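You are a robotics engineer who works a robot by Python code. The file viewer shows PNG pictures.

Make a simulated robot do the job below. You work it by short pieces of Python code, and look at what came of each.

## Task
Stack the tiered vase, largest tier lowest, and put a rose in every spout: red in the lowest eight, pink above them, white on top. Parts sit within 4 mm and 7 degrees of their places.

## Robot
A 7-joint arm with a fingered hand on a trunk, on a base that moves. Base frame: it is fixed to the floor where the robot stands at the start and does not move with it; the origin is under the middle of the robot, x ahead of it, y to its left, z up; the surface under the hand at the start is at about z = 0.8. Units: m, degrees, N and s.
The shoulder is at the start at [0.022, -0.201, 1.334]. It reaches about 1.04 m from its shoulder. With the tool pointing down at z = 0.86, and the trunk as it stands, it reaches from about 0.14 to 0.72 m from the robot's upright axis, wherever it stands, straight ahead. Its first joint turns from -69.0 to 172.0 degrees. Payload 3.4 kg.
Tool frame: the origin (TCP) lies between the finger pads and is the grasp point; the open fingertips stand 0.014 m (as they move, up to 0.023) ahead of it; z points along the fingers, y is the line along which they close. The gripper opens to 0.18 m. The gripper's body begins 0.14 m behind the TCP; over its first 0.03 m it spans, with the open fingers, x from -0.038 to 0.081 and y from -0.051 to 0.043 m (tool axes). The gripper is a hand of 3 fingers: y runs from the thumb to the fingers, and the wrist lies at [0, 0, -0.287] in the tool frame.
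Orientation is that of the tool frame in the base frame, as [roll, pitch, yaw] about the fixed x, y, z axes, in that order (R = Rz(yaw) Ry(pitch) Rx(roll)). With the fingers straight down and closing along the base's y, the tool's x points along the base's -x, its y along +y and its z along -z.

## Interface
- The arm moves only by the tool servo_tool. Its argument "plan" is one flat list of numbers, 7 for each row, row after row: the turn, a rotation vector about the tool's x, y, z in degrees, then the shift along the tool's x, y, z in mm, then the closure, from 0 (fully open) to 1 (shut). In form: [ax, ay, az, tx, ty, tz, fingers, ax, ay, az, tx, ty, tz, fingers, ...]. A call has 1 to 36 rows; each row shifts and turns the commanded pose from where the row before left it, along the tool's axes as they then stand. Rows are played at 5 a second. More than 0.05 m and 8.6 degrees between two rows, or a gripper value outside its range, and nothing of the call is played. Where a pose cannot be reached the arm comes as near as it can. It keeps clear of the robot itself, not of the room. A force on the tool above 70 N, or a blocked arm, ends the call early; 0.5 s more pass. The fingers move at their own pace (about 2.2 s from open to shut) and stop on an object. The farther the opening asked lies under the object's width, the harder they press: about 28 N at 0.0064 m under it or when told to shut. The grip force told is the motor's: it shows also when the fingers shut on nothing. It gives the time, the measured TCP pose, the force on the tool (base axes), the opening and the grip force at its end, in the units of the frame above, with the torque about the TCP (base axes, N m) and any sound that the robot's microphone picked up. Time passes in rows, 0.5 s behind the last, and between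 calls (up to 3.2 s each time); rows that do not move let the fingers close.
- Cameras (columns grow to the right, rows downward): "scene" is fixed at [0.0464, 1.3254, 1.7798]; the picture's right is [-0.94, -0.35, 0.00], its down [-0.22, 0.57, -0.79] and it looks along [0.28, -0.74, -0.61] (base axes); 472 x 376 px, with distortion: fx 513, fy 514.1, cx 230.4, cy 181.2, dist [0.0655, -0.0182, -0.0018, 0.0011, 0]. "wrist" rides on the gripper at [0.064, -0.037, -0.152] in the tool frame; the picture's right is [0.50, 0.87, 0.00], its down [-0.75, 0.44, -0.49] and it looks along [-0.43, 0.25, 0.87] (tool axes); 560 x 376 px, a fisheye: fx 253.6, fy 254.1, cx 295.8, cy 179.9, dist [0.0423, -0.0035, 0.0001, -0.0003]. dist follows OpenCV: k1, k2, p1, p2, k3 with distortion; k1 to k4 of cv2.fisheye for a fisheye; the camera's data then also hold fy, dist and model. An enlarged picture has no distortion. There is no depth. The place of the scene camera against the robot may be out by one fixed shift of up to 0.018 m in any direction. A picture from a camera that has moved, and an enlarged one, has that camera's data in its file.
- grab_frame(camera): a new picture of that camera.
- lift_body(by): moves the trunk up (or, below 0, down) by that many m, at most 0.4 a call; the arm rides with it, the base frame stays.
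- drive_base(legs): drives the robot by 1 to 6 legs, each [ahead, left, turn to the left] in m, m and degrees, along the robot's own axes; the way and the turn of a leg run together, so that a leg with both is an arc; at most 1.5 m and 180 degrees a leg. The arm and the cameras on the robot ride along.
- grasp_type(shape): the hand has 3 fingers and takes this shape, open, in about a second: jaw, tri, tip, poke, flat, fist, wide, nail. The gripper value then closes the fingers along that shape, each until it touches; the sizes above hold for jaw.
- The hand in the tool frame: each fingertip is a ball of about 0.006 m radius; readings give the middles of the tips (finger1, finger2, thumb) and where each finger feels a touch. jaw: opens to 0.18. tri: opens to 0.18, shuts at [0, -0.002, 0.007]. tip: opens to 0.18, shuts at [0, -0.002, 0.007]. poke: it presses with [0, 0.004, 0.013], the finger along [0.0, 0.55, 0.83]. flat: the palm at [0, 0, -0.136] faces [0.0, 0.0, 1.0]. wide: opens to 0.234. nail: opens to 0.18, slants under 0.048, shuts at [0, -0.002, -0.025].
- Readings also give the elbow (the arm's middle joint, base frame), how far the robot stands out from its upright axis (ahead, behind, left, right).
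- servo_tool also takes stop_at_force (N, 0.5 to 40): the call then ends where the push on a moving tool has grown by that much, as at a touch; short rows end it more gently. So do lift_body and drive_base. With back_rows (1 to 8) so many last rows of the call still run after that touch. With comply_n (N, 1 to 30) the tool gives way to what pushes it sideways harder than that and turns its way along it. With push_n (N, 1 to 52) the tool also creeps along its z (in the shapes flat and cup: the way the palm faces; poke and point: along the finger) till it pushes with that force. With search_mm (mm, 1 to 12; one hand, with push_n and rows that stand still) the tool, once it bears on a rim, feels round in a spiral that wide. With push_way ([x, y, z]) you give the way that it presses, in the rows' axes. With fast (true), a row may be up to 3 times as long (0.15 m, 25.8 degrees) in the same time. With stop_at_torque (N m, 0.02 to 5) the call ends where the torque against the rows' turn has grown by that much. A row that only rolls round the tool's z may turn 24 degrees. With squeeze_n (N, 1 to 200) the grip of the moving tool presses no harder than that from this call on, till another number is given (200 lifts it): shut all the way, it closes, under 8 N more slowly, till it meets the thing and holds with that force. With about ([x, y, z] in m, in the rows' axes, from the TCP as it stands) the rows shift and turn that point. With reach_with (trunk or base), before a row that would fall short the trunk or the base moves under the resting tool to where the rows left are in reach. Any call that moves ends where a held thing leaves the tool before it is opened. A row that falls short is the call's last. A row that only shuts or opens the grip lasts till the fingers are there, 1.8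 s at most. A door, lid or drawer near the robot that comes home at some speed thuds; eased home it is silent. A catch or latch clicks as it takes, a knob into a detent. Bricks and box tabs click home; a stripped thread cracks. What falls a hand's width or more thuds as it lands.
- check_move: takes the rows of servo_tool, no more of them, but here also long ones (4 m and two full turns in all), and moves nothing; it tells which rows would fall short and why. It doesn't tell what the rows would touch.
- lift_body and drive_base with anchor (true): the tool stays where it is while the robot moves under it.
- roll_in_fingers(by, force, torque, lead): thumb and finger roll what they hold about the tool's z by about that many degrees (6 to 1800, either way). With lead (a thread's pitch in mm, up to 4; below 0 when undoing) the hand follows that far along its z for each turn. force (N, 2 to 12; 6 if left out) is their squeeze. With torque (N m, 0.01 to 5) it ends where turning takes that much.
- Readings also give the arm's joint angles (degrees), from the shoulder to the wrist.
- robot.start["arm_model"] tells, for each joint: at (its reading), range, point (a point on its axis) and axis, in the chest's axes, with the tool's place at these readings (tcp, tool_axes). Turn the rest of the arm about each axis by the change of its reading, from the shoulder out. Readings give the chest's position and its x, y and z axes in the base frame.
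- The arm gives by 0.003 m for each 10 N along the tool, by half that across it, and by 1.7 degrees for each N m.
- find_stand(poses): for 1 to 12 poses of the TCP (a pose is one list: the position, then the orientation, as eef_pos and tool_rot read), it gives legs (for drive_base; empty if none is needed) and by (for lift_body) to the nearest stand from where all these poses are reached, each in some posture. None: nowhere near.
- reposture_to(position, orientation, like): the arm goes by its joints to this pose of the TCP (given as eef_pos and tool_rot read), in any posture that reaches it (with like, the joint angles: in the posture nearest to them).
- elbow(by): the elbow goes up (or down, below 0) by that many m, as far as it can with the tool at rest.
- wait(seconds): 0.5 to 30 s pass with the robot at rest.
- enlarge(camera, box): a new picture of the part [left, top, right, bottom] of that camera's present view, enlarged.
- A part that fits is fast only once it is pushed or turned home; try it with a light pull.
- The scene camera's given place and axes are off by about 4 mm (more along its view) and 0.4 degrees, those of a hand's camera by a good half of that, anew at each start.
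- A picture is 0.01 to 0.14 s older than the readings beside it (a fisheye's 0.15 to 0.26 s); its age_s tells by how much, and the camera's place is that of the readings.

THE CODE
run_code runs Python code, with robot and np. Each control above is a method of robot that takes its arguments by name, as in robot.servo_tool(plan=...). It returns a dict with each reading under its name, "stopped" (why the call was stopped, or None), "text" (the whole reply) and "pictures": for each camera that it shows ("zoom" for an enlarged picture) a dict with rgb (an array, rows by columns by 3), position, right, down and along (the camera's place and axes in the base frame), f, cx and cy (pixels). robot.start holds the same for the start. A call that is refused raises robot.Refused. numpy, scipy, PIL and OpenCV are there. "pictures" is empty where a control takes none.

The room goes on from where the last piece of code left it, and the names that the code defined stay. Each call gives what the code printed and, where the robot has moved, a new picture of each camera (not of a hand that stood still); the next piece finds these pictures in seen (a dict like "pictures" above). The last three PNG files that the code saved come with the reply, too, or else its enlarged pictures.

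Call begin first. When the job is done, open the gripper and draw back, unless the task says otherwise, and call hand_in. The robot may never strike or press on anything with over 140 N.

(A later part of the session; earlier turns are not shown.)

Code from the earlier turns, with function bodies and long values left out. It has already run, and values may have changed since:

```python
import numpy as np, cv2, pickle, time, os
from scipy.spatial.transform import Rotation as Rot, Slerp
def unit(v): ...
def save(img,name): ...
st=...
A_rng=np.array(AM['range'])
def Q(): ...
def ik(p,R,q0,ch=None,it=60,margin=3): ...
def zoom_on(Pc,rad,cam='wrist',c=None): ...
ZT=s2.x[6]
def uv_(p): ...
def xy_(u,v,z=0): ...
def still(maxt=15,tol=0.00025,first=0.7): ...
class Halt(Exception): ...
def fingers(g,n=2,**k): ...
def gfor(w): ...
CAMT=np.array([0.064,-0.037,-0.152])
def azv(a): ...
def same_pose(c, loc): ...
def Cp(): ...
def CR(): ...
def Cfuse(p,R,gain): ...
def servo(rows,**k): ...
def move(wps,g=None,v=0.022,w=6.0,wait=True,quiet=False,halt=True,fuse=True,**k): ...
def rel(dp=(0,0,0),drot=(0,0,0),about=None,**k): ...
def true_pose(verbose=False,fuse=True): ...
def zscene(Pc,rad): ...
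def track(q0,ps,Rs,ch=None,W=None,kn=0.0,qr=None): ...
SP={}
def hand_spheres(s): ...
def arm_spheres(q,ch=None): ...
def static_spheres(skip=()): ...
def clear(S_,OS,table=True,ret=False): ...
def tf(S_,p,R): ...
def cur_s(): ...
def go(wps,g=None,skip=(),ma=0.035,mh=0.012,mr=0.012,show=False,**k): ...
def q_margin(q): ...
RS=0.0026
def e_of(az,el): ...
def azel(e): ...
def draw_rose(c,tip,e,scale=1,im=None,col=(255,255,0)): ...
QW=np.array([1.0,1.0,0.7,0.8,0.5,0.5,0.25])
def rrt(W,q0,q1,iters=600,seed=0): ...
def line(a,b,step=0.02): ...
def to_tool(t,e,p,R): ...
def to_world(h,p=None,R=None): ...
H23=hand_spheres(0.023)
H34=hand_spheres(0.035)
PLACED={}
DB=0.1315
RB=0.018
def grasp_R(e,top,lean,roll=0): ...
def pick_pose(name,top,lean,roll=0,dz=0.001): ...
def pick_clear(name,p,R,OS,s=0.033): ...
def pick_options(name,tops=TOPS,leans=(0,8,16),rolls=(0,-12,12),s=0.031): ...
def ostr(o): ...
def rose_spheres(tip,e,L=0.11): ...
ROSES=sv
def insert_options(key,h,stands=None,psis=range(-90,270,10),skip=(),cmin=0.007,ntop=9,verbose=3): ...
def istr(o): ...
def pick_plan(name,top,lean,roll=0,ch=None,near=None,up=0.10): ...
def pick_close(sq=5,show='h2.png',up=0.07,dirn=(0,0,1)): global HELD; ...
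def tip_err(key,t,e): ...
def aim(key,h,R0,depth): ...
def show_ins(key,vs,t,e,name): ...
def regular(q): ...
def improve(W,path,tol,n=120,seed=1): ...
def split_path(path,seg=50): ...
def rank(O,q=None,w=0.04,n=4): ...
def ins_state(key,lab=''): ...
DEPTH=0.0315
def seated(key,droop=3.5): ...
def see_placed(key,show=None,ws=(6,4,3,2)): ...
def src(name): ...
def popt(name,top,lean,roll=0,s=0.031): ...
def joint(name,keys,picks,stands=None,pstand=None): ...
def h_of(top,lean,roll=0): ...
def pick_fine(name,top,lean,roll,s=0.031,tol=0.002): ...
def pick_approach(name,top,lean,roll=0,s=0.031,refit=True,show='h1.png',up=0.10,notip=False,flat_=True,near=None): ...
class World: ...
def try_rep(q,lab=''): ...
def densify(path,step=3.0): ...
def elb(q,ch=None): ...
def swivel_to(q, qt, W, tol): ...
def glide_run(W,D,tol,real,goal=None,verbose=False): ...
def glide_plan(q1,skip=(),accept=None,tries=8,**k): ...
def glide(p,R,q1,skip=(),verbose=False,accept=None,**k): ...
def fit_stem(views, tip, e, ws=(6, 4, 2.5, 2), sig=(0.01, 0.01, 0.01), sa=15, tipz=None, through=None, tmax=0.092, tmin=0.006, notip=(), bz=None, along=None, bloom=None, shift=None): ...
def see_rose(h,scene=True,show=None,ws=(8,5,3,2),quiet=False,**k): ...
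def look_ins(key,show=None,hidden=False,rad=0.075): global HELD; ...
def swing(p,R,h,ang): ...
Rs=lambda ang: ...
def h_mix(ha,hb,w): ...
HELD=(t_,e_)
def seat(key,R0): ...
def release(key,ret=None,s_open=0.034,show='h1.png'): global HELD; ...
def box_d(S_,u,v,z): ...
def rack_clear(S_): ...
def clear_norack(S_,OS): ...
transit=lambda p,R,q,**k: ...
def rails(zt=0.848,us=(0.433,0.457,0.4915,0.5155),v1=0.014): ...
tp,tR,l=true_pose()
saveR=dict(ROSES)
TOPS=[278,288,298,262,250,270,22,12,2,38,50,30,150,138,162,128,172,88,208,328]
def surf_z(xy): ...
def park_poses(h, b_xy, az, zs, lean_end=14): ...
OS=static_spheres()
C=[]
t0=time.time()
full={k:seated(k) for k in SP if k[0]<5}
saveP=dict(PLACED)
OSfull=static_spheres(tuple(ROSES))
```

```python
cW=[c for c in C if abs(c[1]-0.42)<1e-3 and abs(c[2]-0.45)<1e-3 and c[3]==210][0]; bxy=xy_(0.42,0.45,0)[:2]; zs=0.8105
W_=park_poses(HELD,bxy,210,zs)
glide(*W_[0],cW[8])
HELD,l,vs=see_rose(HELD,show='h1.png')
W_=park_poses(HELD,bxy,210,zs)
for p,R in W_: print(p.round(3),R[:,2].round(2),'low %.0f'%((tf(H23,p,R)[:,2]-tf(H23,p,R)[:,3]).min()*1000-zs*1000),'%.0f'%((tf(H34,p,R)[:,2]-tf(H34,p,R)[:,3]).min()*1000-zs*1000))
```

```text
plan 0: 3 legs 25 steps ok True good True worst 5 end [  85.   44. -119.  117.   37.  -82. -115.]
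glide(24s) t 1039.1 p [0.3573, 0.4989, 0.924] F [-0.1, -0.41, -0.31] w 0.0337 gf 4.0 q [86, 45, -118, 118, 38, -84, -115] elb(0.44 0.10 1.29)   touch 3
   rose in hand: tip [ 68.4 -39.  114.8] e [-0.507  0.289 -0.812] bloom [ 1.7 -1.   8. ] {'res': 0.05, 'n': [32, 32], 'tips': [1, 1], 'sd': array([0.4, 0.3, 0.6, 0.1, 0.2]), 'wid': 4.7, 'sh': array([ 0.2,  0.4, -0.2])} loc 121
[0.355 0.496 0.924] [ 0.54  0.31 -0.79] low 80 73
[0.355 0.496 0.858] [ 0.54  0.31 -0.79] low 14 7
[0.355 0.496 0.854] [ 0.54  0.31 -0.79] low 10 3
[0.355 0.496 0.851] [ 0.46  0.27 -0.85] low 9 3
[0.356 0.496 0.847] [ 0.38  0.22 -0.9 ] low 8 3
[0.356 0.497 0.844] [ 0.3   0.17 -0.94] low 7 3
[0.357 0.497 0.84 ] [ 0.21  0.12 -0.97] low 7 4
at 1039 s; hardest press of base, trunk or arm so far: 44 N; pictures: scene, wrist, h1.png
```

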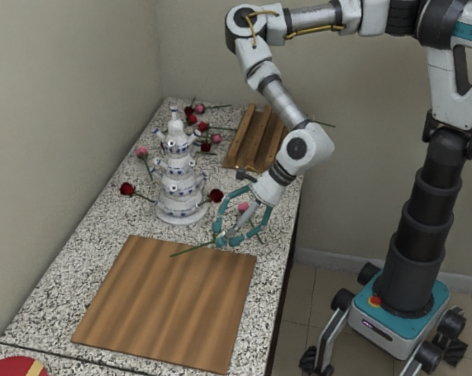

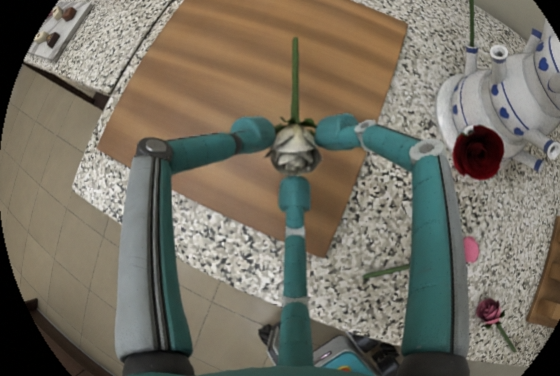

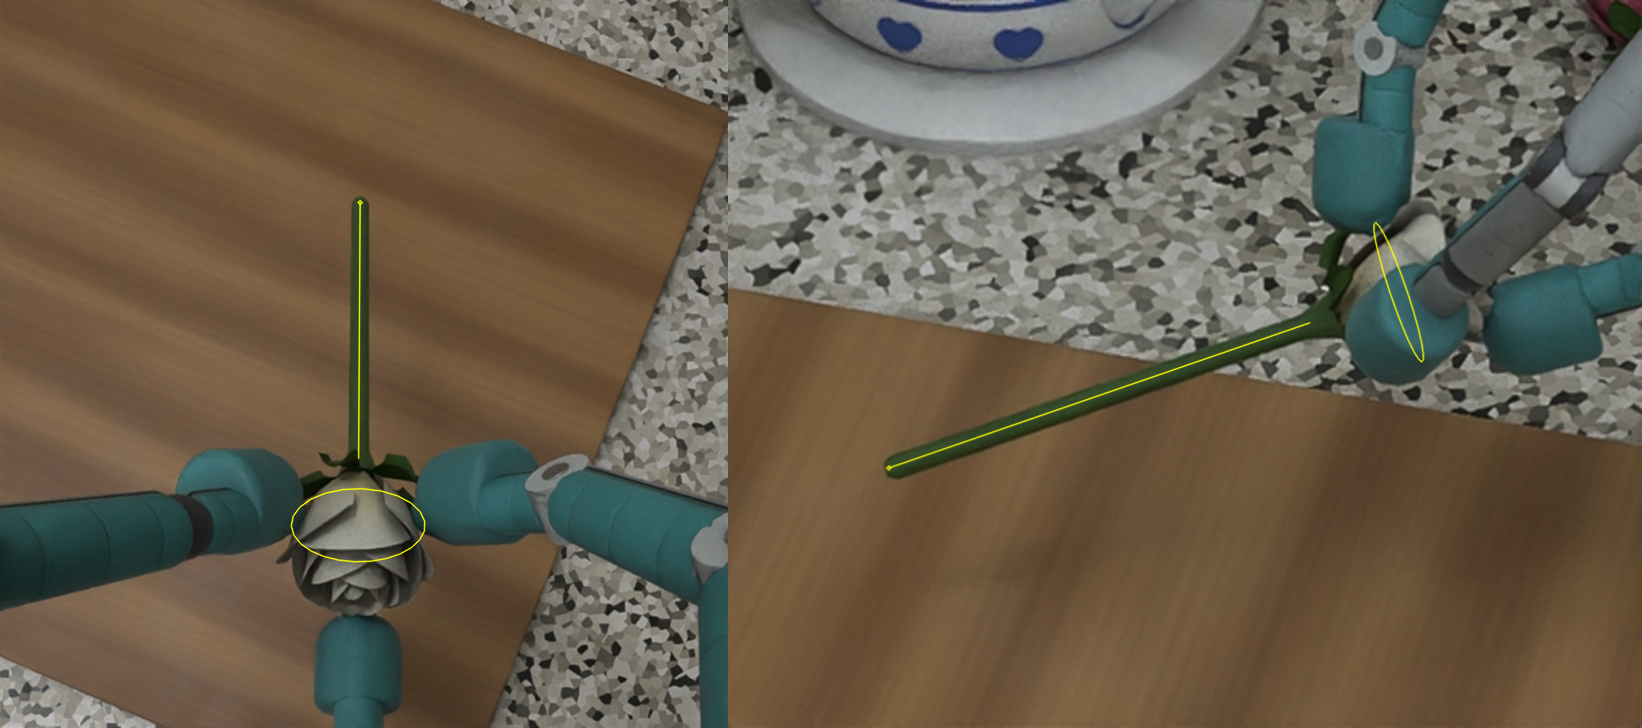

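```python
move(W_[1],v=0.010,quiet=True); true_pose()
move(W_[2:],v=0.002,w=1.5,stop_at_force=3,halt=False)
print(st.r['touch'])
g=gfor(2*(0.032-0.006)); servo([[0,0,0,0,0,0,x] for x in np.linspace(0.8,g,5)]+[[0,0,0,0,0,0,g]]); HELD=None; still()
rel(-CR()[:,2]*0.02,v=0.004,quiet=True,stop_at_force=1.5); rel(-CR()[:,2]*0.08,v=0.012,quiet=True)
e=e_of(210,6.8); t=np.array([*bxy,zs+RB])-e*DB
l=true_pose()[2]; c=same_pose(zoom_on(t+e*0.08,0.10),l); cs=zscene(t+e*0.08,0.09)
t,e,info=fit_stem([c,cs],t,e,ws=(12,8,5,3,2),sig=(0.005,0.005,0.001),sa=5,bz=(zs+RB,0.0005),tipz=(zs+RS,0.0005)); print(t,azel(e),info)
ROSES['W']=dict(tip=t,e=e,zs=zs)
save(np.hstack([cv2.resize(draw_rose(v,t,e,1.3 if i==0 else 1.93),(728 if i==0 else 914,728)) for i,v in enumerate([c,cs])]),'h1.png')
```

```text
err [ 0.5 -0.6  0.3] [-0.3  0.2 -0. ] t 1048.8 p [0.3565, 0.4977, 0.8395] F [0.11, -0.12, -0.2] w 0.0332 gf 3.4 q [83, 44, -114, 104, 61, -67, -133] elb(0.44 0.10 1.27)   touch 2
[[0.0153, 0.0077, 0.0079], None, [0.0014, -0.017, 0.0075]]
[0.4756 0.5656 0.8125] (np.float64(-149.7271590670239), np.float64(6.615888026937148)) {'res': 0.05, 'n': [29, 29], 'tips': [0, 1], 'sd': array([0.2, 0.2, 0.3, 0.1, 0.3]), 'wid': 4.8, 'sh': array([0., 0., 0.])}
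at 1059 s; hardest press of base, trunk or arm so far: 44 N; pictures: scene, wrist, h1.png
```

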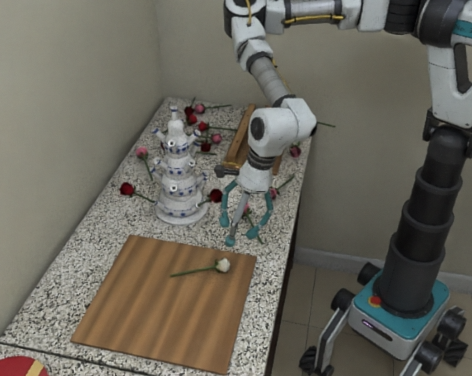

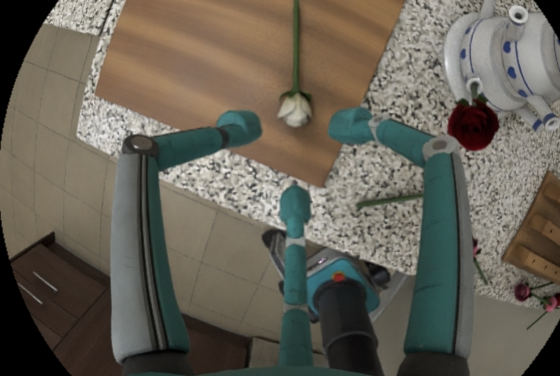

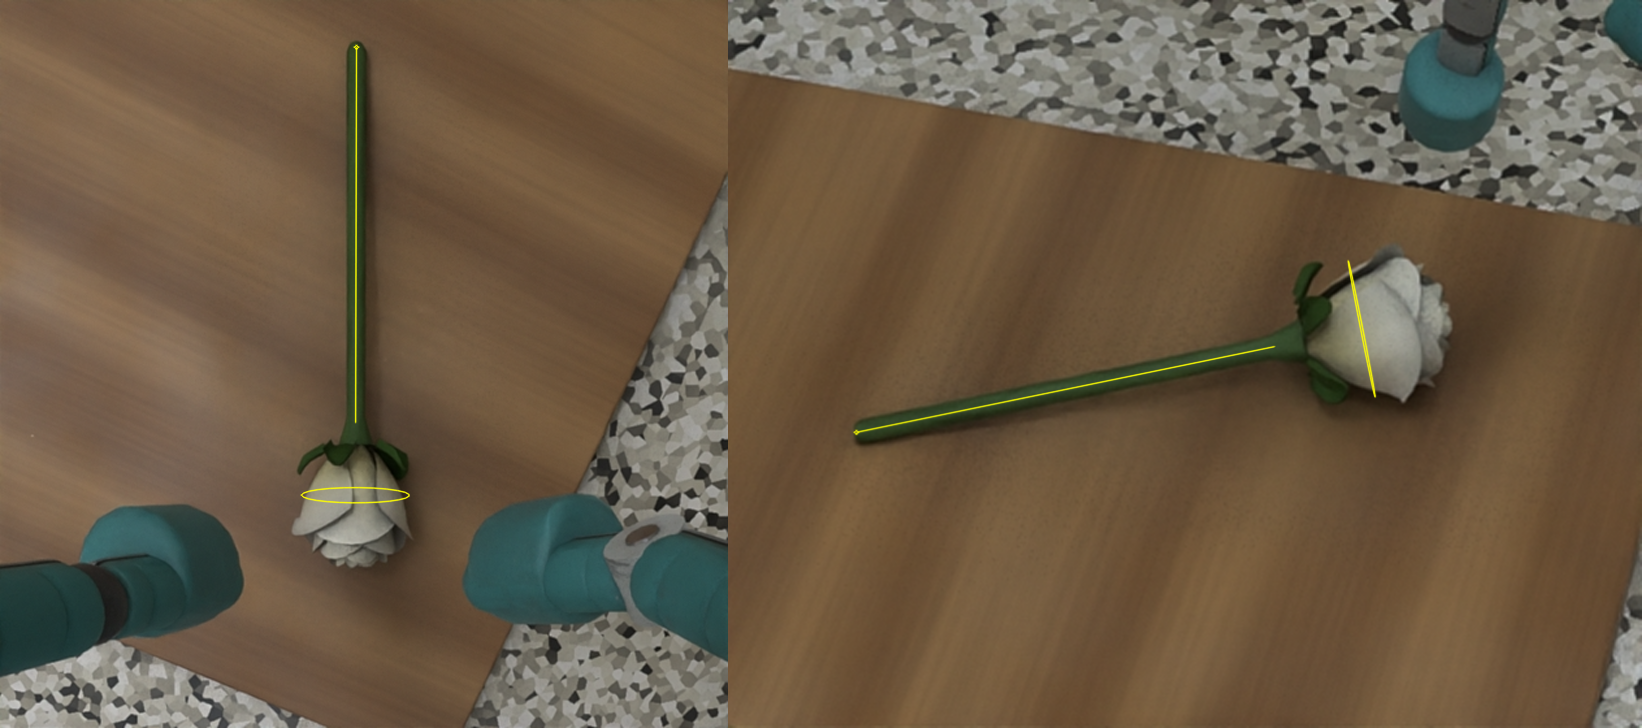

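```python
def in_fov(h):
    d=unit(h[0]-CAMT); ax=np.array([-0.43,0.25,0.87]); dn=np.array([-0.75,0.44,-0.49]); th=np.arccos(d@unit(ax)); rt=np.array([0.5,0.866,0]); y=th*254*(d@dn)/np.hypot(d@dn,d@rt)
    return 180+y
def options(name,tops=TOPS+[308,352,232,112,224],leans=(-16,-8,0,8,16,24,30),rolls=(0,-12,12,-20,20),n=6,cmin=0.004,s=0.031,ch=None):
    L=pick_options(name,tops=tops,leans=leans,rolls=rolls,s=s); out=[]
    for x in L: x['fov']=in_fov(x['h']); x['sc']=min(x['c']*1000,12)+min(x['own']*1000,7)+min(x['low']*1000,5)+(6 if x['vis']>3 and x['fov']>5 else 0)+x['lean']*0.08-abs(x['roll'])*0.05
    L=[x for x in L if x['c']>=cmin]; L.sort(key=lambda x:-x['sc'])
    for x in L[:3*n]:
        b=pick_plan(name,x['top'],x['lean'],x['roll'],ch=ch)
        if b is not None and b[1]>5:
            x['b']=b; out.append(x); print('  ',name,'%.0f'%x['sc'],ostr(x),'fov %.0f'%x['fov'],'| posture %.0f arm %.0f q %s'%(b[1],b[4]*1000,b[2].round(0).astype(int).tolist()))
            if len(out)>=n: break
    if not out: print('  ',name,'none of',len(L), [ostr(x) for x in L[:2]])
    return out
for n in ['R4','R2','R1','R3','R5','R8','P4','P2']: OP=options(n,n=3,cmin=0.002)
```

```text
R4 31 top 288 lean 16 roll 12: 12 R5 (low 5 own 10 vis 10) fov 223 | posture 10 arm 48 q [64, 90, -118, 28, -33, 86, -41]
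   R4 29 top 278 lean 16 roll 12: 12 R5 (low 4 own 14 vis 7) fov 211 | posture 10 arm 48 q [64, 90, -118, 28, -33, 86, -31]
   R4 28 top 298 lean 16 roll 12: 11 R2 (low 5 own 6 vis 11) fov 232 | posture 10 arm 48 q [64, 90, -118, 28, -33, 86, -51]
   R2 28 top 22 lean 8 roll 12: 10 R4 (low 6 own 12 vis 6) fov 220 | posture 24 arm 72 q [21, 118, -80, 105, 90, -26, -101]
   R2 28 top 270 lean 8 roll -12: 10 R3 (low 7 own 15 vis 4) fov 209 | posture 14 arm 53 q [71, 104, -100, 61, 125, -68, -39]
   R2 27 top 22 lean 0 roll 12: 9 R3 (low 6 own 11 vis 4) fov 233 | posture 21 arm 67 q [27, 113, -74, 99, 92, -44, -104]
   R1 none of 0 []
   R3 15 top 224 lean 16 roll -12: 2 P3 (low 3 own 2 vis 6) fov 109 | posture 18 arm 65 q [29, 110, -80, 76, -78, 44, -18]
   R5 25 top 12 lean -8 roll -12: 8 P2 (low 5 own 8 vis 5) fov 254 | posture 24 arm 88 q [10, 123, -71, 121, 86, -12, 48]
   R5 25 top 12 lean -16 roll 0: 8 R1 (low 6 own 7 vis 5) fov 269 | posture 22 arm 69 q [26, 114, -70, 98, 132, -42, 2]
   R5 24 top 12 lean -8 roll 0: 7 P2 (low 9 own 7 vis 6) fov 256 | posture 18 arm 60 q [35, 112, -72, 106, 109, -48, 24]
   R8 none of 0 []
   P4 20 top 232 lean 24 roll -12: 3 rack (low 4 own 5 vis 3) fov 122 | posture 22 arm 70 q [18, 125, -97, 118, -50, -14, -121]
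   P4 20 top 224 lean 24 roll 0: 5 rack (low 4 own 3 vis 7) fov 104 | posture 19 arm 123 q [-2, 126, -80, 129, -6, -26, -149]
   P4 19 top 112 lean 16 roll -12: 5 R5 (low 5 own 3 vis 24) fov 24 | posture 8 arm 42 q [28, 126, -100, 116, -17, 0, -37]
   P2 28 top 288 lean 8 roll -20: 12 R1 (low 4 own 8 vis 10) fov 234 | posture 9 arm 43 q [97, 71, -127, 51, -83, 83, 9]
   P2 28 top 278 lean 8 roll -12: 10 R1 (low 6 own 12 vis 6) fov 221 | posture 16 arm 58 q [86, 81, -106, 76, 91, -85, -145]
   P2 27 top 278 lean 8 roll -20: 10 R1 (low 5 own 12 vis 6) fov 222 | posture 9 arm 43 q [97, 71, -127, 51, -83, 83, 19]
at 1059 s; hardest press of base, trunk or arm so far: 44 N; pictures: none, as the robot has not moved
```

```python
J=joint('R2',[(2,0),(1,3),(1,2)],[(22,8,12),(270,8,-12),(278,8,-12),(12,8,12),(22,16,12)])
```

```text
R2 top 22 lean 8 roll 12: 10 R4 (low 6 own 12 vis 6) | posture 24 arm 72 q [21, 118, -80, 105, 90, -26, -101]
    27 (2, 0) stand None psi 150 score 31: hand 13 spout40, posture 28 arm 99, scene 40, q [11, 57, 42, 77, 88, -87, 60]
    38 (1, 3) stand None psi 170 score 42: hand 31 spout33, posture 18 arm 127, scene 6, q [-20, 108, -48, 80, -91, -49, -43]
    32 (1, 2) stand None psi 220 score 39: hand 35 P6, posture 14 arm 114, scene 28, q [-39, -7, 10, 135, 81, 44, 12]
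   (3s)
R2 top 270 lean 8 roll -12: 10 R3 (low 7 own 15 vis 4) | posture 14 arm 53 q [71, 104, -100, 61, 125, -68, -39]
      (2, 0) none
    36 (1, 3) stand None psi 170 score 42: hand 32 spout33, posture 18 arm 127, scene 6, q [-20, 108, -48, 80, -91, -49, 66]
    35 (1, 2) stand None psi 190 score 42: hand 40 spout22, posture 18 arm 68, scene 28, q [-19, 14, -11, 118, -77, -97, -58]
   (2s)
R2 top 278 lean 8 roll -12: 5 R4 (low 6 own 12 vis 6) | posture 14 arm 53 q [71, 104, -100, 61, 125, -68, -47]
      (2, 0) none
    36 (1, 3) stand None psi 180 score 43: hand 34 spout23, posture 25 arm 83, scene 6, q [19, 20, 73, 92, 62, -88, 147]
    35 (1, 2) stand None psi 190 score 42: hand 37 spout22, posture 18 arm 68, scene 28, q [-19, 14, -11, 118, -77, -97, -66]
   (2s)
R2 top 12 lean 8 roll 12: 3 R3 (low 5 own 8 vis 10) | posture 24 arm 72 q [21, 118, -80, 105, 90, -26, -91]
    22 (2, 0) stand None psi 150 score 27: hand 9 backwall, posture 28 arm 99, scene 40, q [11, 57, 42, 77, 88, -87, 70]
    38 (1, 3) stand None psi 170 score 42: hand 30 spout33, posture 18 arm 127, scene 6, q [-20, 108, -48, 80, -91, -49, -33]
    31 (1, 2) stand None psi 200 score 36: hand 28 P6, posture 11 arm 46, scene 28, q [-23, 27, -19, 117, -75, -101, -150]
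   (3s)
R2 top 22 lean 16 roll 12: -1000 ? (low 0 own 0 vis 0) | posture 22 arm 69 q [16, 121, -90, 107, 58, -2, -70]
    29 (2, 0) stand None psi 90 score 33: hand 16 vase, posture 19 arm 68, scene 40, q [101, 73, -103, 92, 66, -79, 143]
    37 (1, 3) stand None psi 190 score 43: hand 40 spout33, posture 24 arm 85, scene 6, q [14, 32, 68, 77, 76, -91, 40]
    37 (1, 2) stand None psi -30 score 43: hand 33 rack, posture 20 arm 65, scene 28, q [-28, 29, 60, 93, 130, -94, -43]
   (3s)
at 1059 s; hardest press of base, trunk or arm so far: 44 N; pictures: none, as the robot has not moved
```

```python
_slack0=World.slack
class WorldS(World):
    def slack(s,q,info=False):
        v=min(_slack0(s,q,True),((q_margin(q)[[0,1,2,4,5,6]].min()-12)*0.0015,'limit'),((q[3]-24)*0.001,'straight'),((142-q[3])*0.002,'bent'))
        return v if info else v[0]
def glide_plan(q1,skip=(),accept=None,tries=10,**k):
    W=World(skip=skip,**k); WS=WorldS(skip=skip,**k); q0=Q(); tol=min(0,W.slack(q0)-0.002,W.slack(q1)-0.002); tolS=min(0,WS.slack(q0)-0.002,WS.slack(q1)-0.002); log=[]
    for seed in range(tries):
        try: path=improve(WS,rrt(WS,q0,q1,seed=seed,iters=400),tolS,n=60,seed=seed)
        except Halt as ex:
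            if 'ends' in str(ex): raise
            log.append('rrt'); continue
        if len(path)==2 and seed>0:
            rng=np.random.default_rng(seed)
            for _ in range(60):
                m=np.clip((q0+q1)/2+rng.normal(size=7)*25,A_rng[:,0]+12,A_rng[:,1]-12)
                if regular(m) and WS.slack(m)>0.005 and WS.edge(q0,m,tolS) and WS.edge(m,q1,tolS): path=[q0,m,q1]; break
        D=densify(path); ok,q,worst=glide_run(W,D,tol,False)
        good=ok and (accept(q) if accept else (np.linalg.norm(elb(q)-elb(q1))<0.04 and np.abs(q-q1).max()<45))
        if good: print('     plan %d: %d legs %d steps worst %.0f'%(seed,len(path)-1,len(D),worst*1000),log); return W,D,tol
        log.append('%s %s'%('end' if ok else 'stuck',q.round(0).astype(int).tolist()))
    print('     no plan',log)
def accept_for(ps,R,skip=(),ma=0.035,mq=3):
    def f(q):
        qs,bad=track(q,ps,[R]*len(ps)); OS=static_spheres(skip)
        return bad<0.002 and min(q_margin(x).min() for x in qs)>mq and min(clear(arm_spheres(x),OS)[0] for x in qs[::2])>ma and qs[:,3].min()>16
    return f
def pick_approach(name,top,lean,roll=0,s=0.031,refit=True,show='h1.png',up=0.10,notip=False,flat_=True,near=None,dz=0.001):
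    r=ROSES[name]; zs=r.get('zs',ZT); b=pick_plan(name,top,lean,roll,up=up,near=near); assert b and b[1]>4,b
    p,R=pick_pose(name,top,lean,roll); g=gfor(2*(s-0.006))
    if abs(st.g-g)>0.005: fingers(g)
    glide(p-R[:,2]*up,R,b[2],accept=accept_for(line(p-R[:,2]*up,p),R,(name,),ma=min(0.04,b[4]-0.008)))
    l=true_pose()[2]
    if refit:
        c=same_pose(zoom_on(r['tip']+r['e']*0.07,0.10),l); cs=zscene(r['tip']+r['e']*0.07,0.085)
        t,e,info=fit_stem([c,cs],r['tip'],r['e'],ws=(5,3,2),sig=(0.002,0.002,0.001),sa=1.5,notip=(0,1) if notip else (),bz=(zs+RB,0.0004),tipz=(zs+RS,0.0005) if flat_ else None,along=0.0003); d=(t+e*DB-r['tip']-r['e']*DB)*1000
        print('   refit: bloom shift',d.round(1),info)
        save(np.hstack([draw_rose(c,t,e),cv2.resize(draw_rose(cs,t,e),(703,560))]),'h0.png')
        if np.linalg.norm(d)>4 or info['res']>0.3: raise Halt('refit')
        r['tip'],r['e']=t,e
    pick_down(name,top,lean,roll,s,show)
def pick_down(name,top,lean,roll=0,s=0.031,show='h1.png'):
    r=ROSES[name]; p,R=pick_pose(name,top,lean,roll)
    c,low,own=pick_clear(name,p,R,static_spheres((name,)),s); print('   clear %.0f %s low %.0f own %.0f'%(c[0]*1000,c[1],low*1000,own*1000))
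    move((p-R[:,2]*0.035,R),v=0.012,quiet=True); true_pose()
    move((p,R),v=0.004,stop_at_force=1.5); l=pick_fine(name,top,lean,roll,s)
    c=same_pose(zoom_on(r['tip']+r['e']*0.10,0.085),l); cs=zscene(p,0.07)
    save(np.hstack([draw_rose(c,r['tip'],r['e']),cv2.resize(cs['rgb'],(703,560))]),show)
pick_approach('R2',22,8,12)
```

```text
plan 0: 4 legs 44 steps worst -15 []
  replan t 1076.9 p [0.6908, -0.1007, 0.9205] F [0.0, 0.4, -0.3] w 0.0513 gf 0.0 q [30, 118, -82, 108, 83, -33, -99] elb(0.35 -0.27 1.46)   
     plan 0: 1 legs 4 steps worst -16 []
glide(20s) t 1080.0 p [0.6916, -0.1101, 0.9211] F [-0.03, -0.11, 0.09] w 0.0513 gf 0.0 q [25, 120, -81, 107, 88, -27, -100] elb(0.35 -0.26 1.47)   
   refit: bloom shift [-2.8 -4.1 -0.1] {'res': 0.06, 'n': [20, 8], 'tips': [1, 1], 'sd': array([2.8, 3.7, 0.6, 0.2, 0.3]), 'wid': 5.2, 'sh': array([0., 0., 0.])}
Traceback (most recent call last):
  File "code150", line 49, in <module>
    pick_approach('R2',22,8,12)
    ~~~~~~~~~~~~~^^^^^^^^^^^^^^
  File "code150", line 39, in pick_approach
    if np.linalg.norm(d)>4 or info['res']>0.3: raise Halt('refit')
                                               ^^^^^^^^^^^^^^^^^^^
Halt: refit
at 1080 s; hardest press of base, trunk or arm so far: 44 N; pictures: scene, wrist, h0.png
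```

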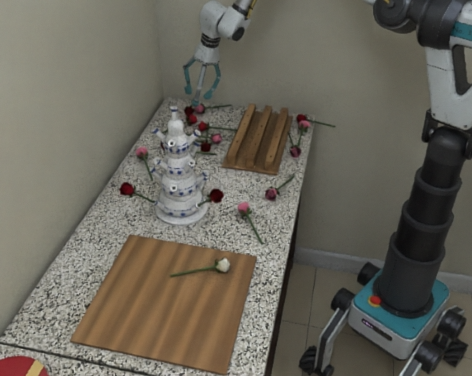

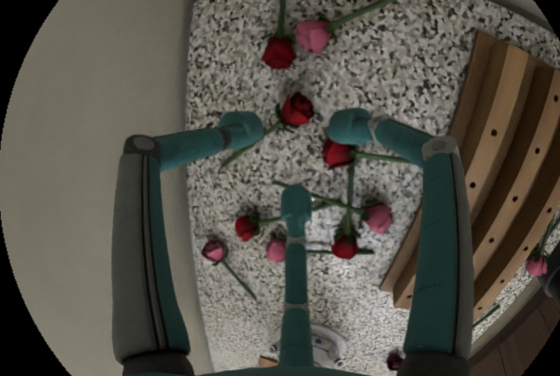

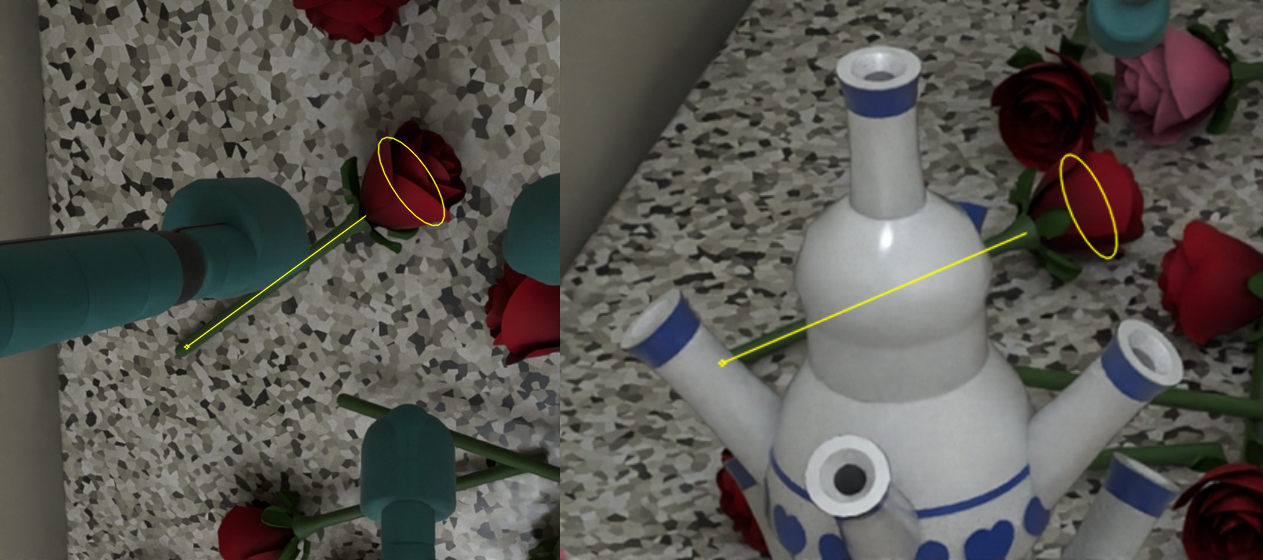

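```python
SCAM=np.array([0.0464,1.3254,1.7798])
def ray_clear(cam,X,skip=(),hand=True,s=None,pose=None,q=None):
    # least clearance of the sight line from cam to X (up to 12 mm before X)
    d=X-cam; L=np.linalg.norm(d); d=d/L; ts=np.arange(max(0.035,L-0.9),L-0.012,0.003); S_=np.c_[cam+ts[:,None]*d,np.zeros(len(ts))]
    D=clear(S_,static_spheres(skip),table=False,ret=True); c=min(D['obj'].min(),D['vase'].min(),D['rack'].min()+0.004)
    if hand:
        p,R=pose if pose is not None else (Cp(),CR()); H=tf(hand_spheres(cur_s() if s is None else s),p,R)
        H=H[:39] if np.linalg.norm(cam-p)<0.3 else np.vstack([H,arm_spheres(Q() if q is None else q)])
        c=min(c,(np.linalg.norm(S_[:,None,:3]-H[None,:,:3],axis=2)-H[None,:,3]).min())
    return c
def tip_free(c,t,e,skip=(),pose=None,m=0.0005):
    return min(ray_clear(np.array(c['position']),t+e*x,skip,pose=pose) for x in (-0.005,0.0,0.005))>m
def refit_lying(name,flat_=True,show='h0.png',notip=(),ws=(5,3,2),sig=(0.002,0.002,0.001),sa=1.5):
    r=ROSES[name]; zs=r.get('zs',ZT); l=true_pose()[2]
    c=same_pose(zoom_on(r['tip']+r['e']*0.07,0.10),l); cs=zscene(r['tip']+r['e']*0.07,0.085)
    nt=tuple(i for i,v in enumerate([c,cs]) if i in notip or not tip_free(v,r['tip'],r['e'],(name,),(l['tcp'],l['R'])))
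    t,e,info=fit_stem([c,cs],r['tip'],r['e'],ws=ws,sig=sig,sa=sa,notip=nt,bz=(zs+RB,0.0004),tipz=(zs+RS,0.0005) if flat_ else None,along=0.0003,shift=(1,0.0005)); d=(t+e*DB-r['tip']-r['e']*DB)*1000
    print('   refit: bloom shift',d.round(1),'no tip in',nt,info,'loc',l['nloc'])
    save(np.hstack([draw_rose(c,t,e),cv2.resize(draw_rose(cs,t,e),(703,560))]),show)
    return t,e,d,info
def pick_approach(name,top,lean,roll=0,s=0.031,show='h1.png',up=0.10,notip=(),flat_=True,near=None,down=True):
    r=ROSES[name]; b=pick_plan(name,top,lean,roll,up=up,near=near); assert b and b[1]>4,b
    p,R=pick_pose(name,top,lean,roll); g=gfor(2*(s-0.006))
    if abs(st.g-g)>0.005: fingers(g)
    glide(p-R[:,2]*up,R,b[2],accept=accept_for(line(p-R[:,2]*up,p),R,(name,),ma=min(0.04,b[4]-0.008)))
    t,e,d,info=refit_lying(name,flat_,notip=notip)
    if np.linalg.norm(d)>4 or info['res']>0.3: raise Halt('refit')
    r['tip'],r['e']=t,e
    if down: pick_down(name,top,lean,roll,s,show)
t,e,d,info=refit_lying('R2')
assert np.linalg.norm(d)<3.5
ROSES['R2'].update(tip=t,e=e); pick_down('R2',22,8,12)
```

```text
refit: bloom shift [ 1.2  1.1 -0.2] no tip in (1,) {'res': 0.06, 'n': [20, 8], 'tips': [1, 0], 'sd': array([0.3, 0.4, 0.4, 0.2, 0.3]), 'wid': 5.2, 'sh': array([ 0. , -0. ,  0.1])} loc 304
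   clear 11 R3 low 6 own 12
err [0.5 0.1 0.7] [ 0.1 -0.   0.1] t 1087.3 p [0.717, -0.1131, 0.8252] F [-0.05, 0.06, 0.06] w 0.0513 gf 0.1 q [23, 106, -85, 94, 84, -22, -97] elb(0.39 -0.24 1.39)   
   off by [-1.   1.4  0.7] loc 127
at 1087 s; hardest press of base, trunk or arm so far: 44 N; pictures: scene, wrist, h0.png, h1.png
```

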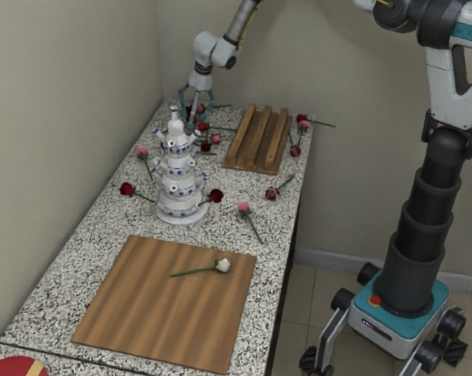

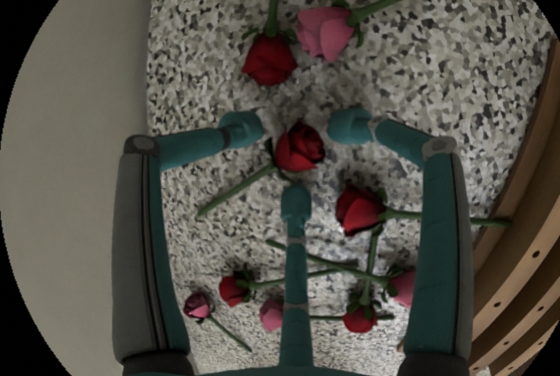

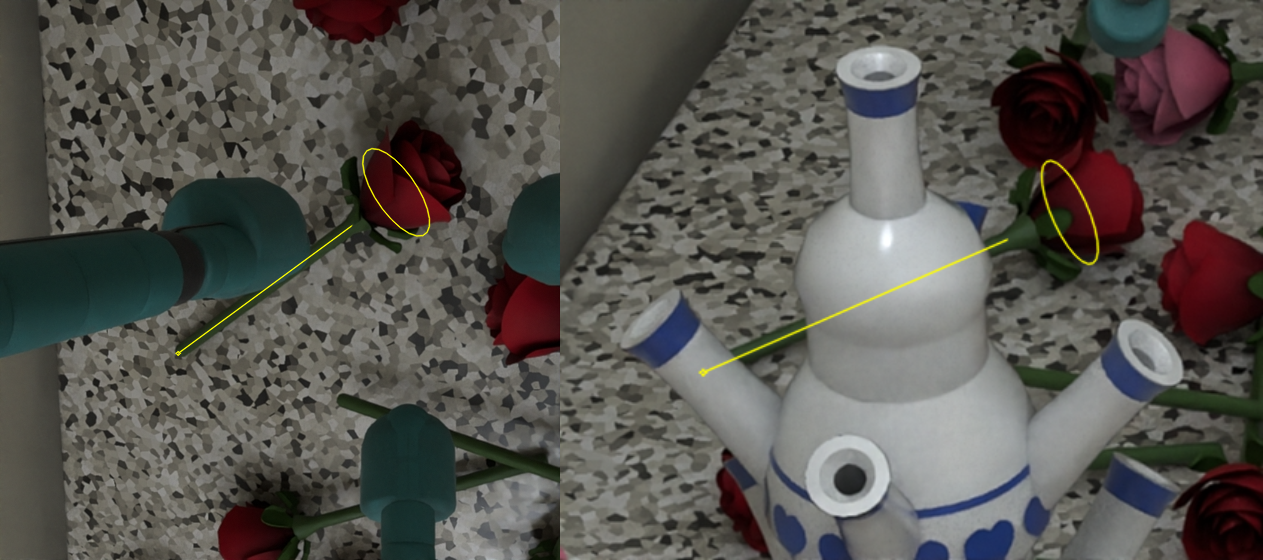

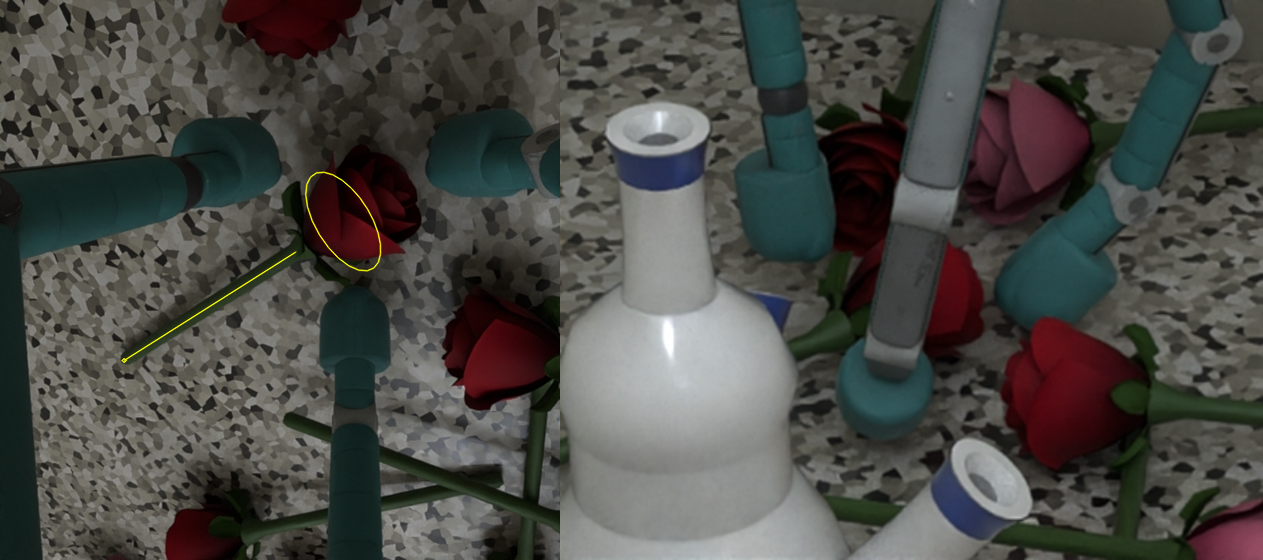

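```python
def see_rose(h,scene=True,show=None,ws=(8,5,3,2),quiet=False,**k):
    l=true_pose()[2]; t,e=to_world(h,l['tcp'],l['R']); c=same_pose(zoom_on(t+e*0.07,0.09),l); vs=[c]
    if scene:
        try: vs.append(zscene(t+e*0.07,0.085))
        except Exception as ex: pass
    nt=tuple(i for i,v in enumerate(vs) if not tip_free(v,t,e,(),(l['tcp'],l['R'])))
    t,e,info=fit_stem(vs,t,e,ws=ws,bloom=(t+e*DB,0.0012),shift=(1,0.0005 if l['nloc']>15 else 0.0012),tmax=0.1,notip=nt,**k); h=to_tool(t,e,l['tcp'],l['R'])
    if not quiet: print('   rose in hand: tip',(h[0]*1000).round(1),'bloom',((h[0]+h[1]*DB)*1000).round(1),'res',info['res'],'n',info['n'],'tips',info['tips'],'sd',info['sd'][:3],'sh',info['sh'],'loc',l['nloc'])
    if show: save(np.hstack([cv2.resize(draw_rose(v,t,e,1.3 if i==0 else 1.93),(728 if i==0 else 914,728)) for i,v in enumerate(vs)]),show)
    l['info']=info
    return h,l,vs
def look_ins(key,show=None,hidden=False,rad=0.075,w=1.0):
    global HELD
    r,a,az=SP[key]; l=true_pose()[2]; t,e=to_world(HELD,l['tcp'],l['R']); mid=r+a*0.035; loc=l['nloc']>15
    try: c=zoom_on(mid,rad)
    except Exception as ex: c=zoom_on(t+e*0.08,0.08)
    vs=[same_pose(c,l),zscene(mid,rad-0.01)]
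    ax=(t-r)@a; tmin=max(0.005,-ax+0.004)
    notip=(0,1) if hidden else tuple(i for i,v in enumerate(vs) if min(ray_clear(np.array(v['position']),t+e*x,pose=(l['tcp'],l['R'])) for x in (0.0,0.005))<0.0003)
    t,e,info=fit_stem(vs,t,e,ws=(5,3,2),bloom=(t+e*DB,0.001),shift=(1,0.0004 if loc else 0.0012),sig=(0.003,)*3,sa=2,tmin=tmin,tmax=0.102,notip=notip)
    hm=to_tool(t,e,l['tcp'],l['R'])
    if not hidden: HELD=h_mix(HELD,hm,w)
    if not loc:
        t=t+info['sh']*1e-3
        if info['n'][1]>8: Cfuse(l['tcp']+info['sh']*1e-3,l['R'],0.35)
    ax,lat,ang=tip_err(key,t,e); cross=lat+(e-(e@a)*a)*(-ax)
    print('   tip %.1f mm out, off %s (%.1f), at rim %.1f, angle %.1f |'%(ax*1000,(lat*1000).round(1),np.linalg.norm(lat)*1000,np.linalg.norm(cross)*1000,ang),'res',info['res'],'n',info['n'],'tips',info['tips'],'sd',info['sd'][:3],'sh',info['sh'],'loc',l['nloc'],'h',(hm[0]*1000).round(1))
    if show: show_ins(key,vs,t,e,show)
    return dict(t=t,e=e,ax=ax,lat=np.linalg.norm(lat),cross=np.linalg.norm(cross),ang=ang,info=info,l=l,vs=vs)
def ins_approach(o,show='h1.png'):
    global HELD
    key=o['key']; st.ins=o; a=SP[key][1]; R=o['R']; pp=o['p']+a*(DEPTH+0.012)
    glide(o['pe'],R,o['q'],accept=accept_for(line(o['pe'],pp)+line(pp,o['p'])[1:]+line(o['p'],o['p']-R[:,2]*o['ret'])[1:],R,ma=min(0.04,o['arm']-0.008),mq=2))
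    HELD,l,vs=see_rose(HELD,sig=(0.005,)*3,sa=3)
    return line_up(o,show)
def line_up(o,show='h1.png'):
    key=o['key']
    go(aim(key,HELD,o['R'],-0.014),v=0.01,mh=0.005,mr=0.001,ma=0.03,quiet=True,stop_at_force=2)
    m=look_ins(key,w=0.7)
    for i in range(3):
        move(aim(key,HELD,o['R'],-0.006),v=0.004,quiet=True,stop_at_force=2); m=look_ins(key,show,w=0.5)
        if m['lat']<0.002: break
    return m
def best_ins(key,**k):
    O=insert_options(key,HELD,verbose=0,ntop=16,**k); assert O,'no option'; return rank(O,n=3)
pick_close(dirn=-CR()[:,2],up=0.09)
O=best_ins((2,0)); o=O[0]
m=ins_approach(o)
```

```text
closed t 1091.9 p [0.717, -0.1131, 0.8252] F [-0.22, 0.02, 0.01] w 0.034 gf 4.6 q [23, 106, -85, 94, 84, -22, -97] elb(0.39 -0.24 1.39)   touch 3
lifted t 1098.4 p [0.6939, -0.1103, 0.9123] F [-0.03, -0.14, -0.1] w 0.0316 gf 5.4 q [24, 118, -81, 106, 88, -27, -99] elb(0.36 -0.25 1.47)   touch 3
   rose in hand: tip [-120.4  -47.5   37.5] bloom [-0.5 -3.2  6.7] res 0.05 n [32, 23] tips [1, 1] sd [0.3 0.4 0.4] sh [0.2 0.1 0. ] loc 238
    26 (2, 0) stand None psi 150 score 31: hand 13 backwall, posture 31 arm 89, scene 40, q [-12, 69, 42, 78, 107, -70, 59]
     plan 0: 2 legs 36 steps worst -9 []
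glide(51s) t 1125.9 p [0.7475, 0.2501, 1.1323] F [0.14, -0.3, -0.36] w 0.0344 gf 5.0 q [60, 100, -62, 75, 148, -52, 42] elb(0.40 -0.24 1.34)   touch 3
   rose in hand: tip [-121.8  -44.3   35.8] bloom [-1.1 -1.2  6.4] res 0.05 n [32, 32] tips [1, 1] sd [0.2 0.3 0.5] sh [-0.3 -0.2 -0. ] loc 153
   tip 13.0 mm out, off [-0.8  1.2  0.4] (1.5), at rim 1.6, angle 0.5 | res 0.05 n [33, 28] tips [1, 1] sd [0.2 0.3 0.5] sh [-0.3 -0.  -0.2] loc 256 h [-122.7  -44.    37.8]
   tip 5.3 mm out, off [ 0.4 -0.2 -0.2] (0.5), at rim 0.5, angle 0.2 | res 0.05 n [33, 24] tips [1, 1] sd [0.2 0.3 0.4] sh [-0.1 -0.2  0.1] loc 246 h [-121.7  -44.1   36.4]
at 1136 s; hardest press of base, trunk or arm so far: 44 N; pictures: scene, wrist, h2.png, h1.png
```

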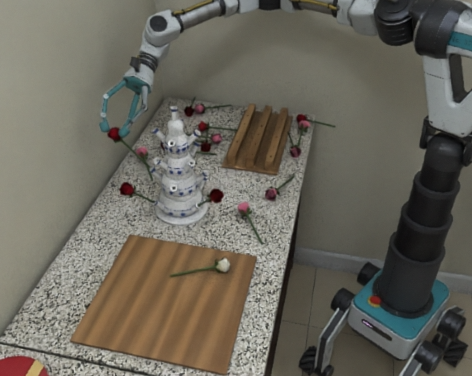

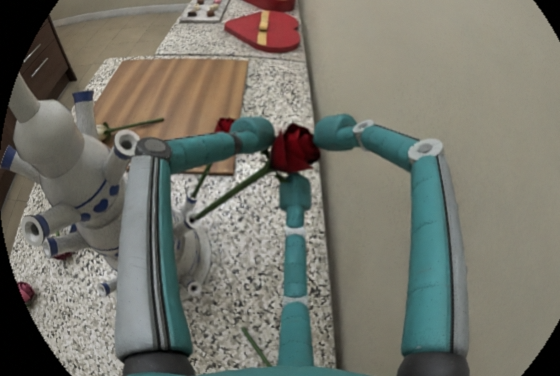

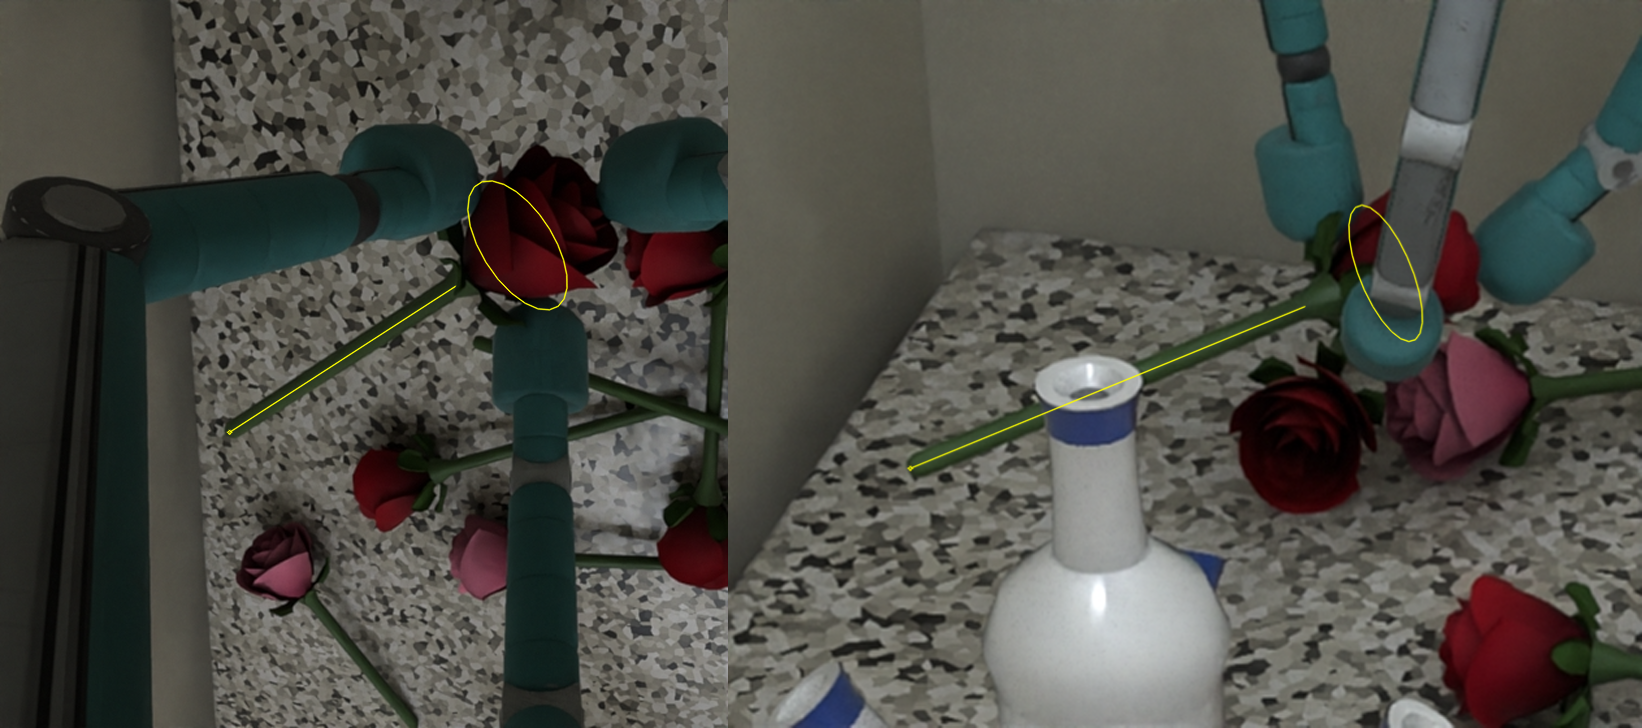

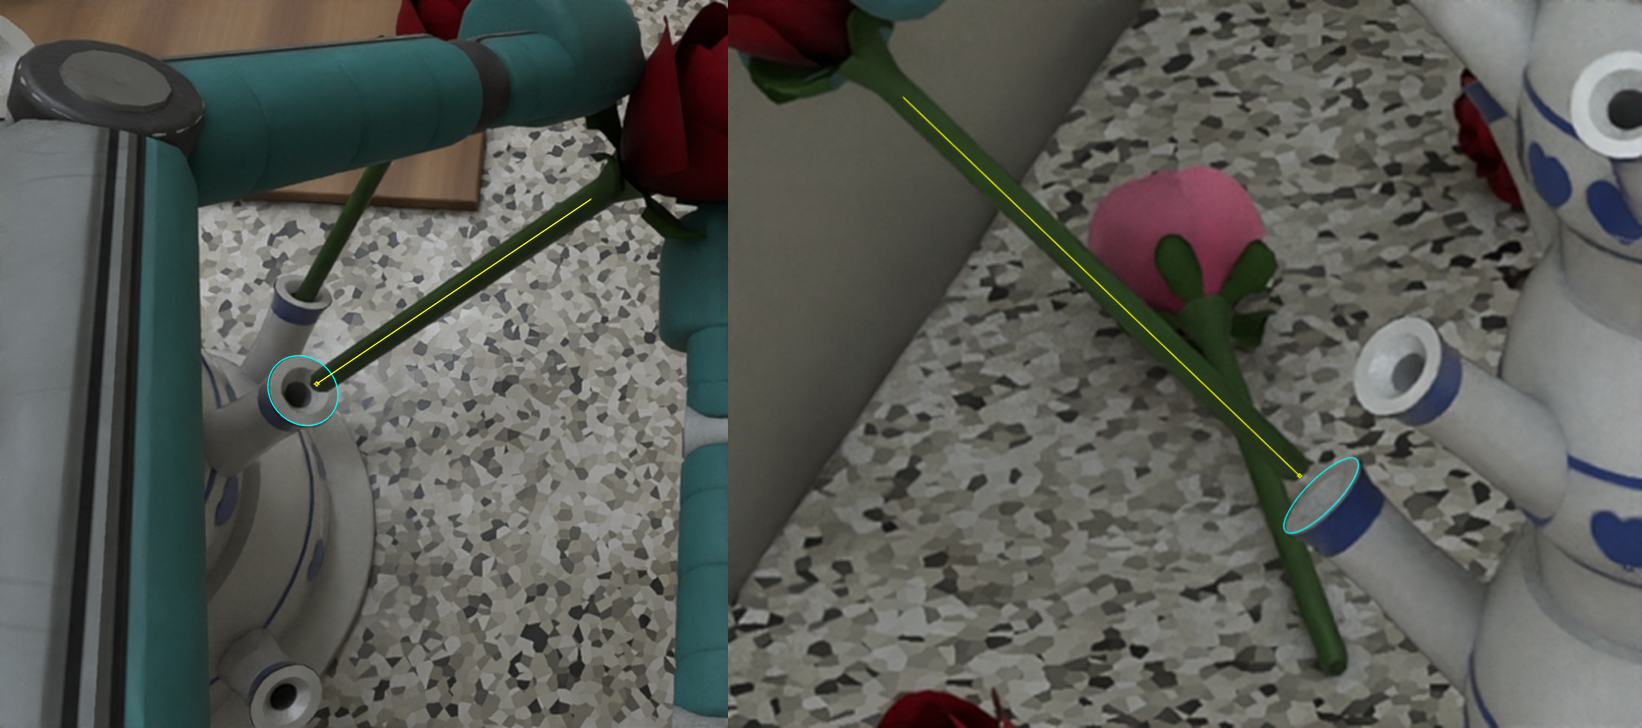

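```python
def insert(o,show='h1.png'):
    key=o['key']; R0=CR().copy(); OS=static_spheres(); p_,R_=aim(key,HELD,R0,DEPTH+0.002)
    c=min((clear(tf(H23,*aim(key,HELD,R0,d)),OS) for d in (0,0.012,0.024,DEPTH+0.002)),key=lambda c:c[0]); print('   hand clear %.0f %s'%(c[0]*1000,c[1]))
    if c[0]<0.005: raise Halt('clearance')
    move(aim(key,HELD,R0,0.012),v=0.002,quiet=True,stop_at_force=1.5,halt=False); s_=st.r['stopped']; d,fa=ins_state(key,'enter')
    m=look_ins(key,'h0.png' if s_ else None,hidden=True)
    if s_ or m['cross']>0.003: raise Halt('entry')
    seat(key,R0); release(key,show=show)
insert(o)
```

```text
hand clear 19 spout40
  enter depth 12.4 lat 1.0 ang 0.0 Fax -0.12 Flat 0.58 w 0.0339 
   tip -13.1 mm out, off [-0.2 -0.6  0.3] (0.7), at rim 0.7, angle 0.4 | res 0.06 n [29, 20] tips [0, 0] sd [0.6 0.5 0.8] sh [-0.1 -0.1  0.1] loc 262 h [-122.6  -43.8   35.3]
  in depth 26.7 lat 0.4 ang 0.0 Fax 0.10 Flat 0.48 w 0.0339 
  seat 33 False depth 31.7 lat 0.7 ang 0.0 Fax 0.28 Flat 0.30 w 0.0345 
!! t 1148.7 p [0.6966, 0.3428, 1.0144] F [1.4, 0.0, 1.5] w 0.0343 gf 5.2 q [52, 92, -66, 81, 152, -34, 37] elb(0.43 -0.20 1.30) stopped in row 6: the force on the tool changed by as much a  touch 3
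  seat 35 True depth 33.0 lat 0.7 ang 0.2 Fax 1.22 Flat 0.07 w 0.0343 
   retreat 70: hand 14 arm 82
back t 1159.7 p [0.6965, 0.2819, 1.0481] F [0.2, -0.03, 0.34] w 0.0569 gf 0.1 q [52, 100, -67, 84, 160, -38, 32] elb(0.40 -0.24 1.34)   
   placed (2, 0) angle 4.7 tilt 43.0 res 0.05 n [23, 14] sd [0.9 0.5 1.  0.3 0.2] loc 214
at 1160 s; hardest press of base, trunk or arm so far: 44 N; pictures: scene, wrist, h1.png
```

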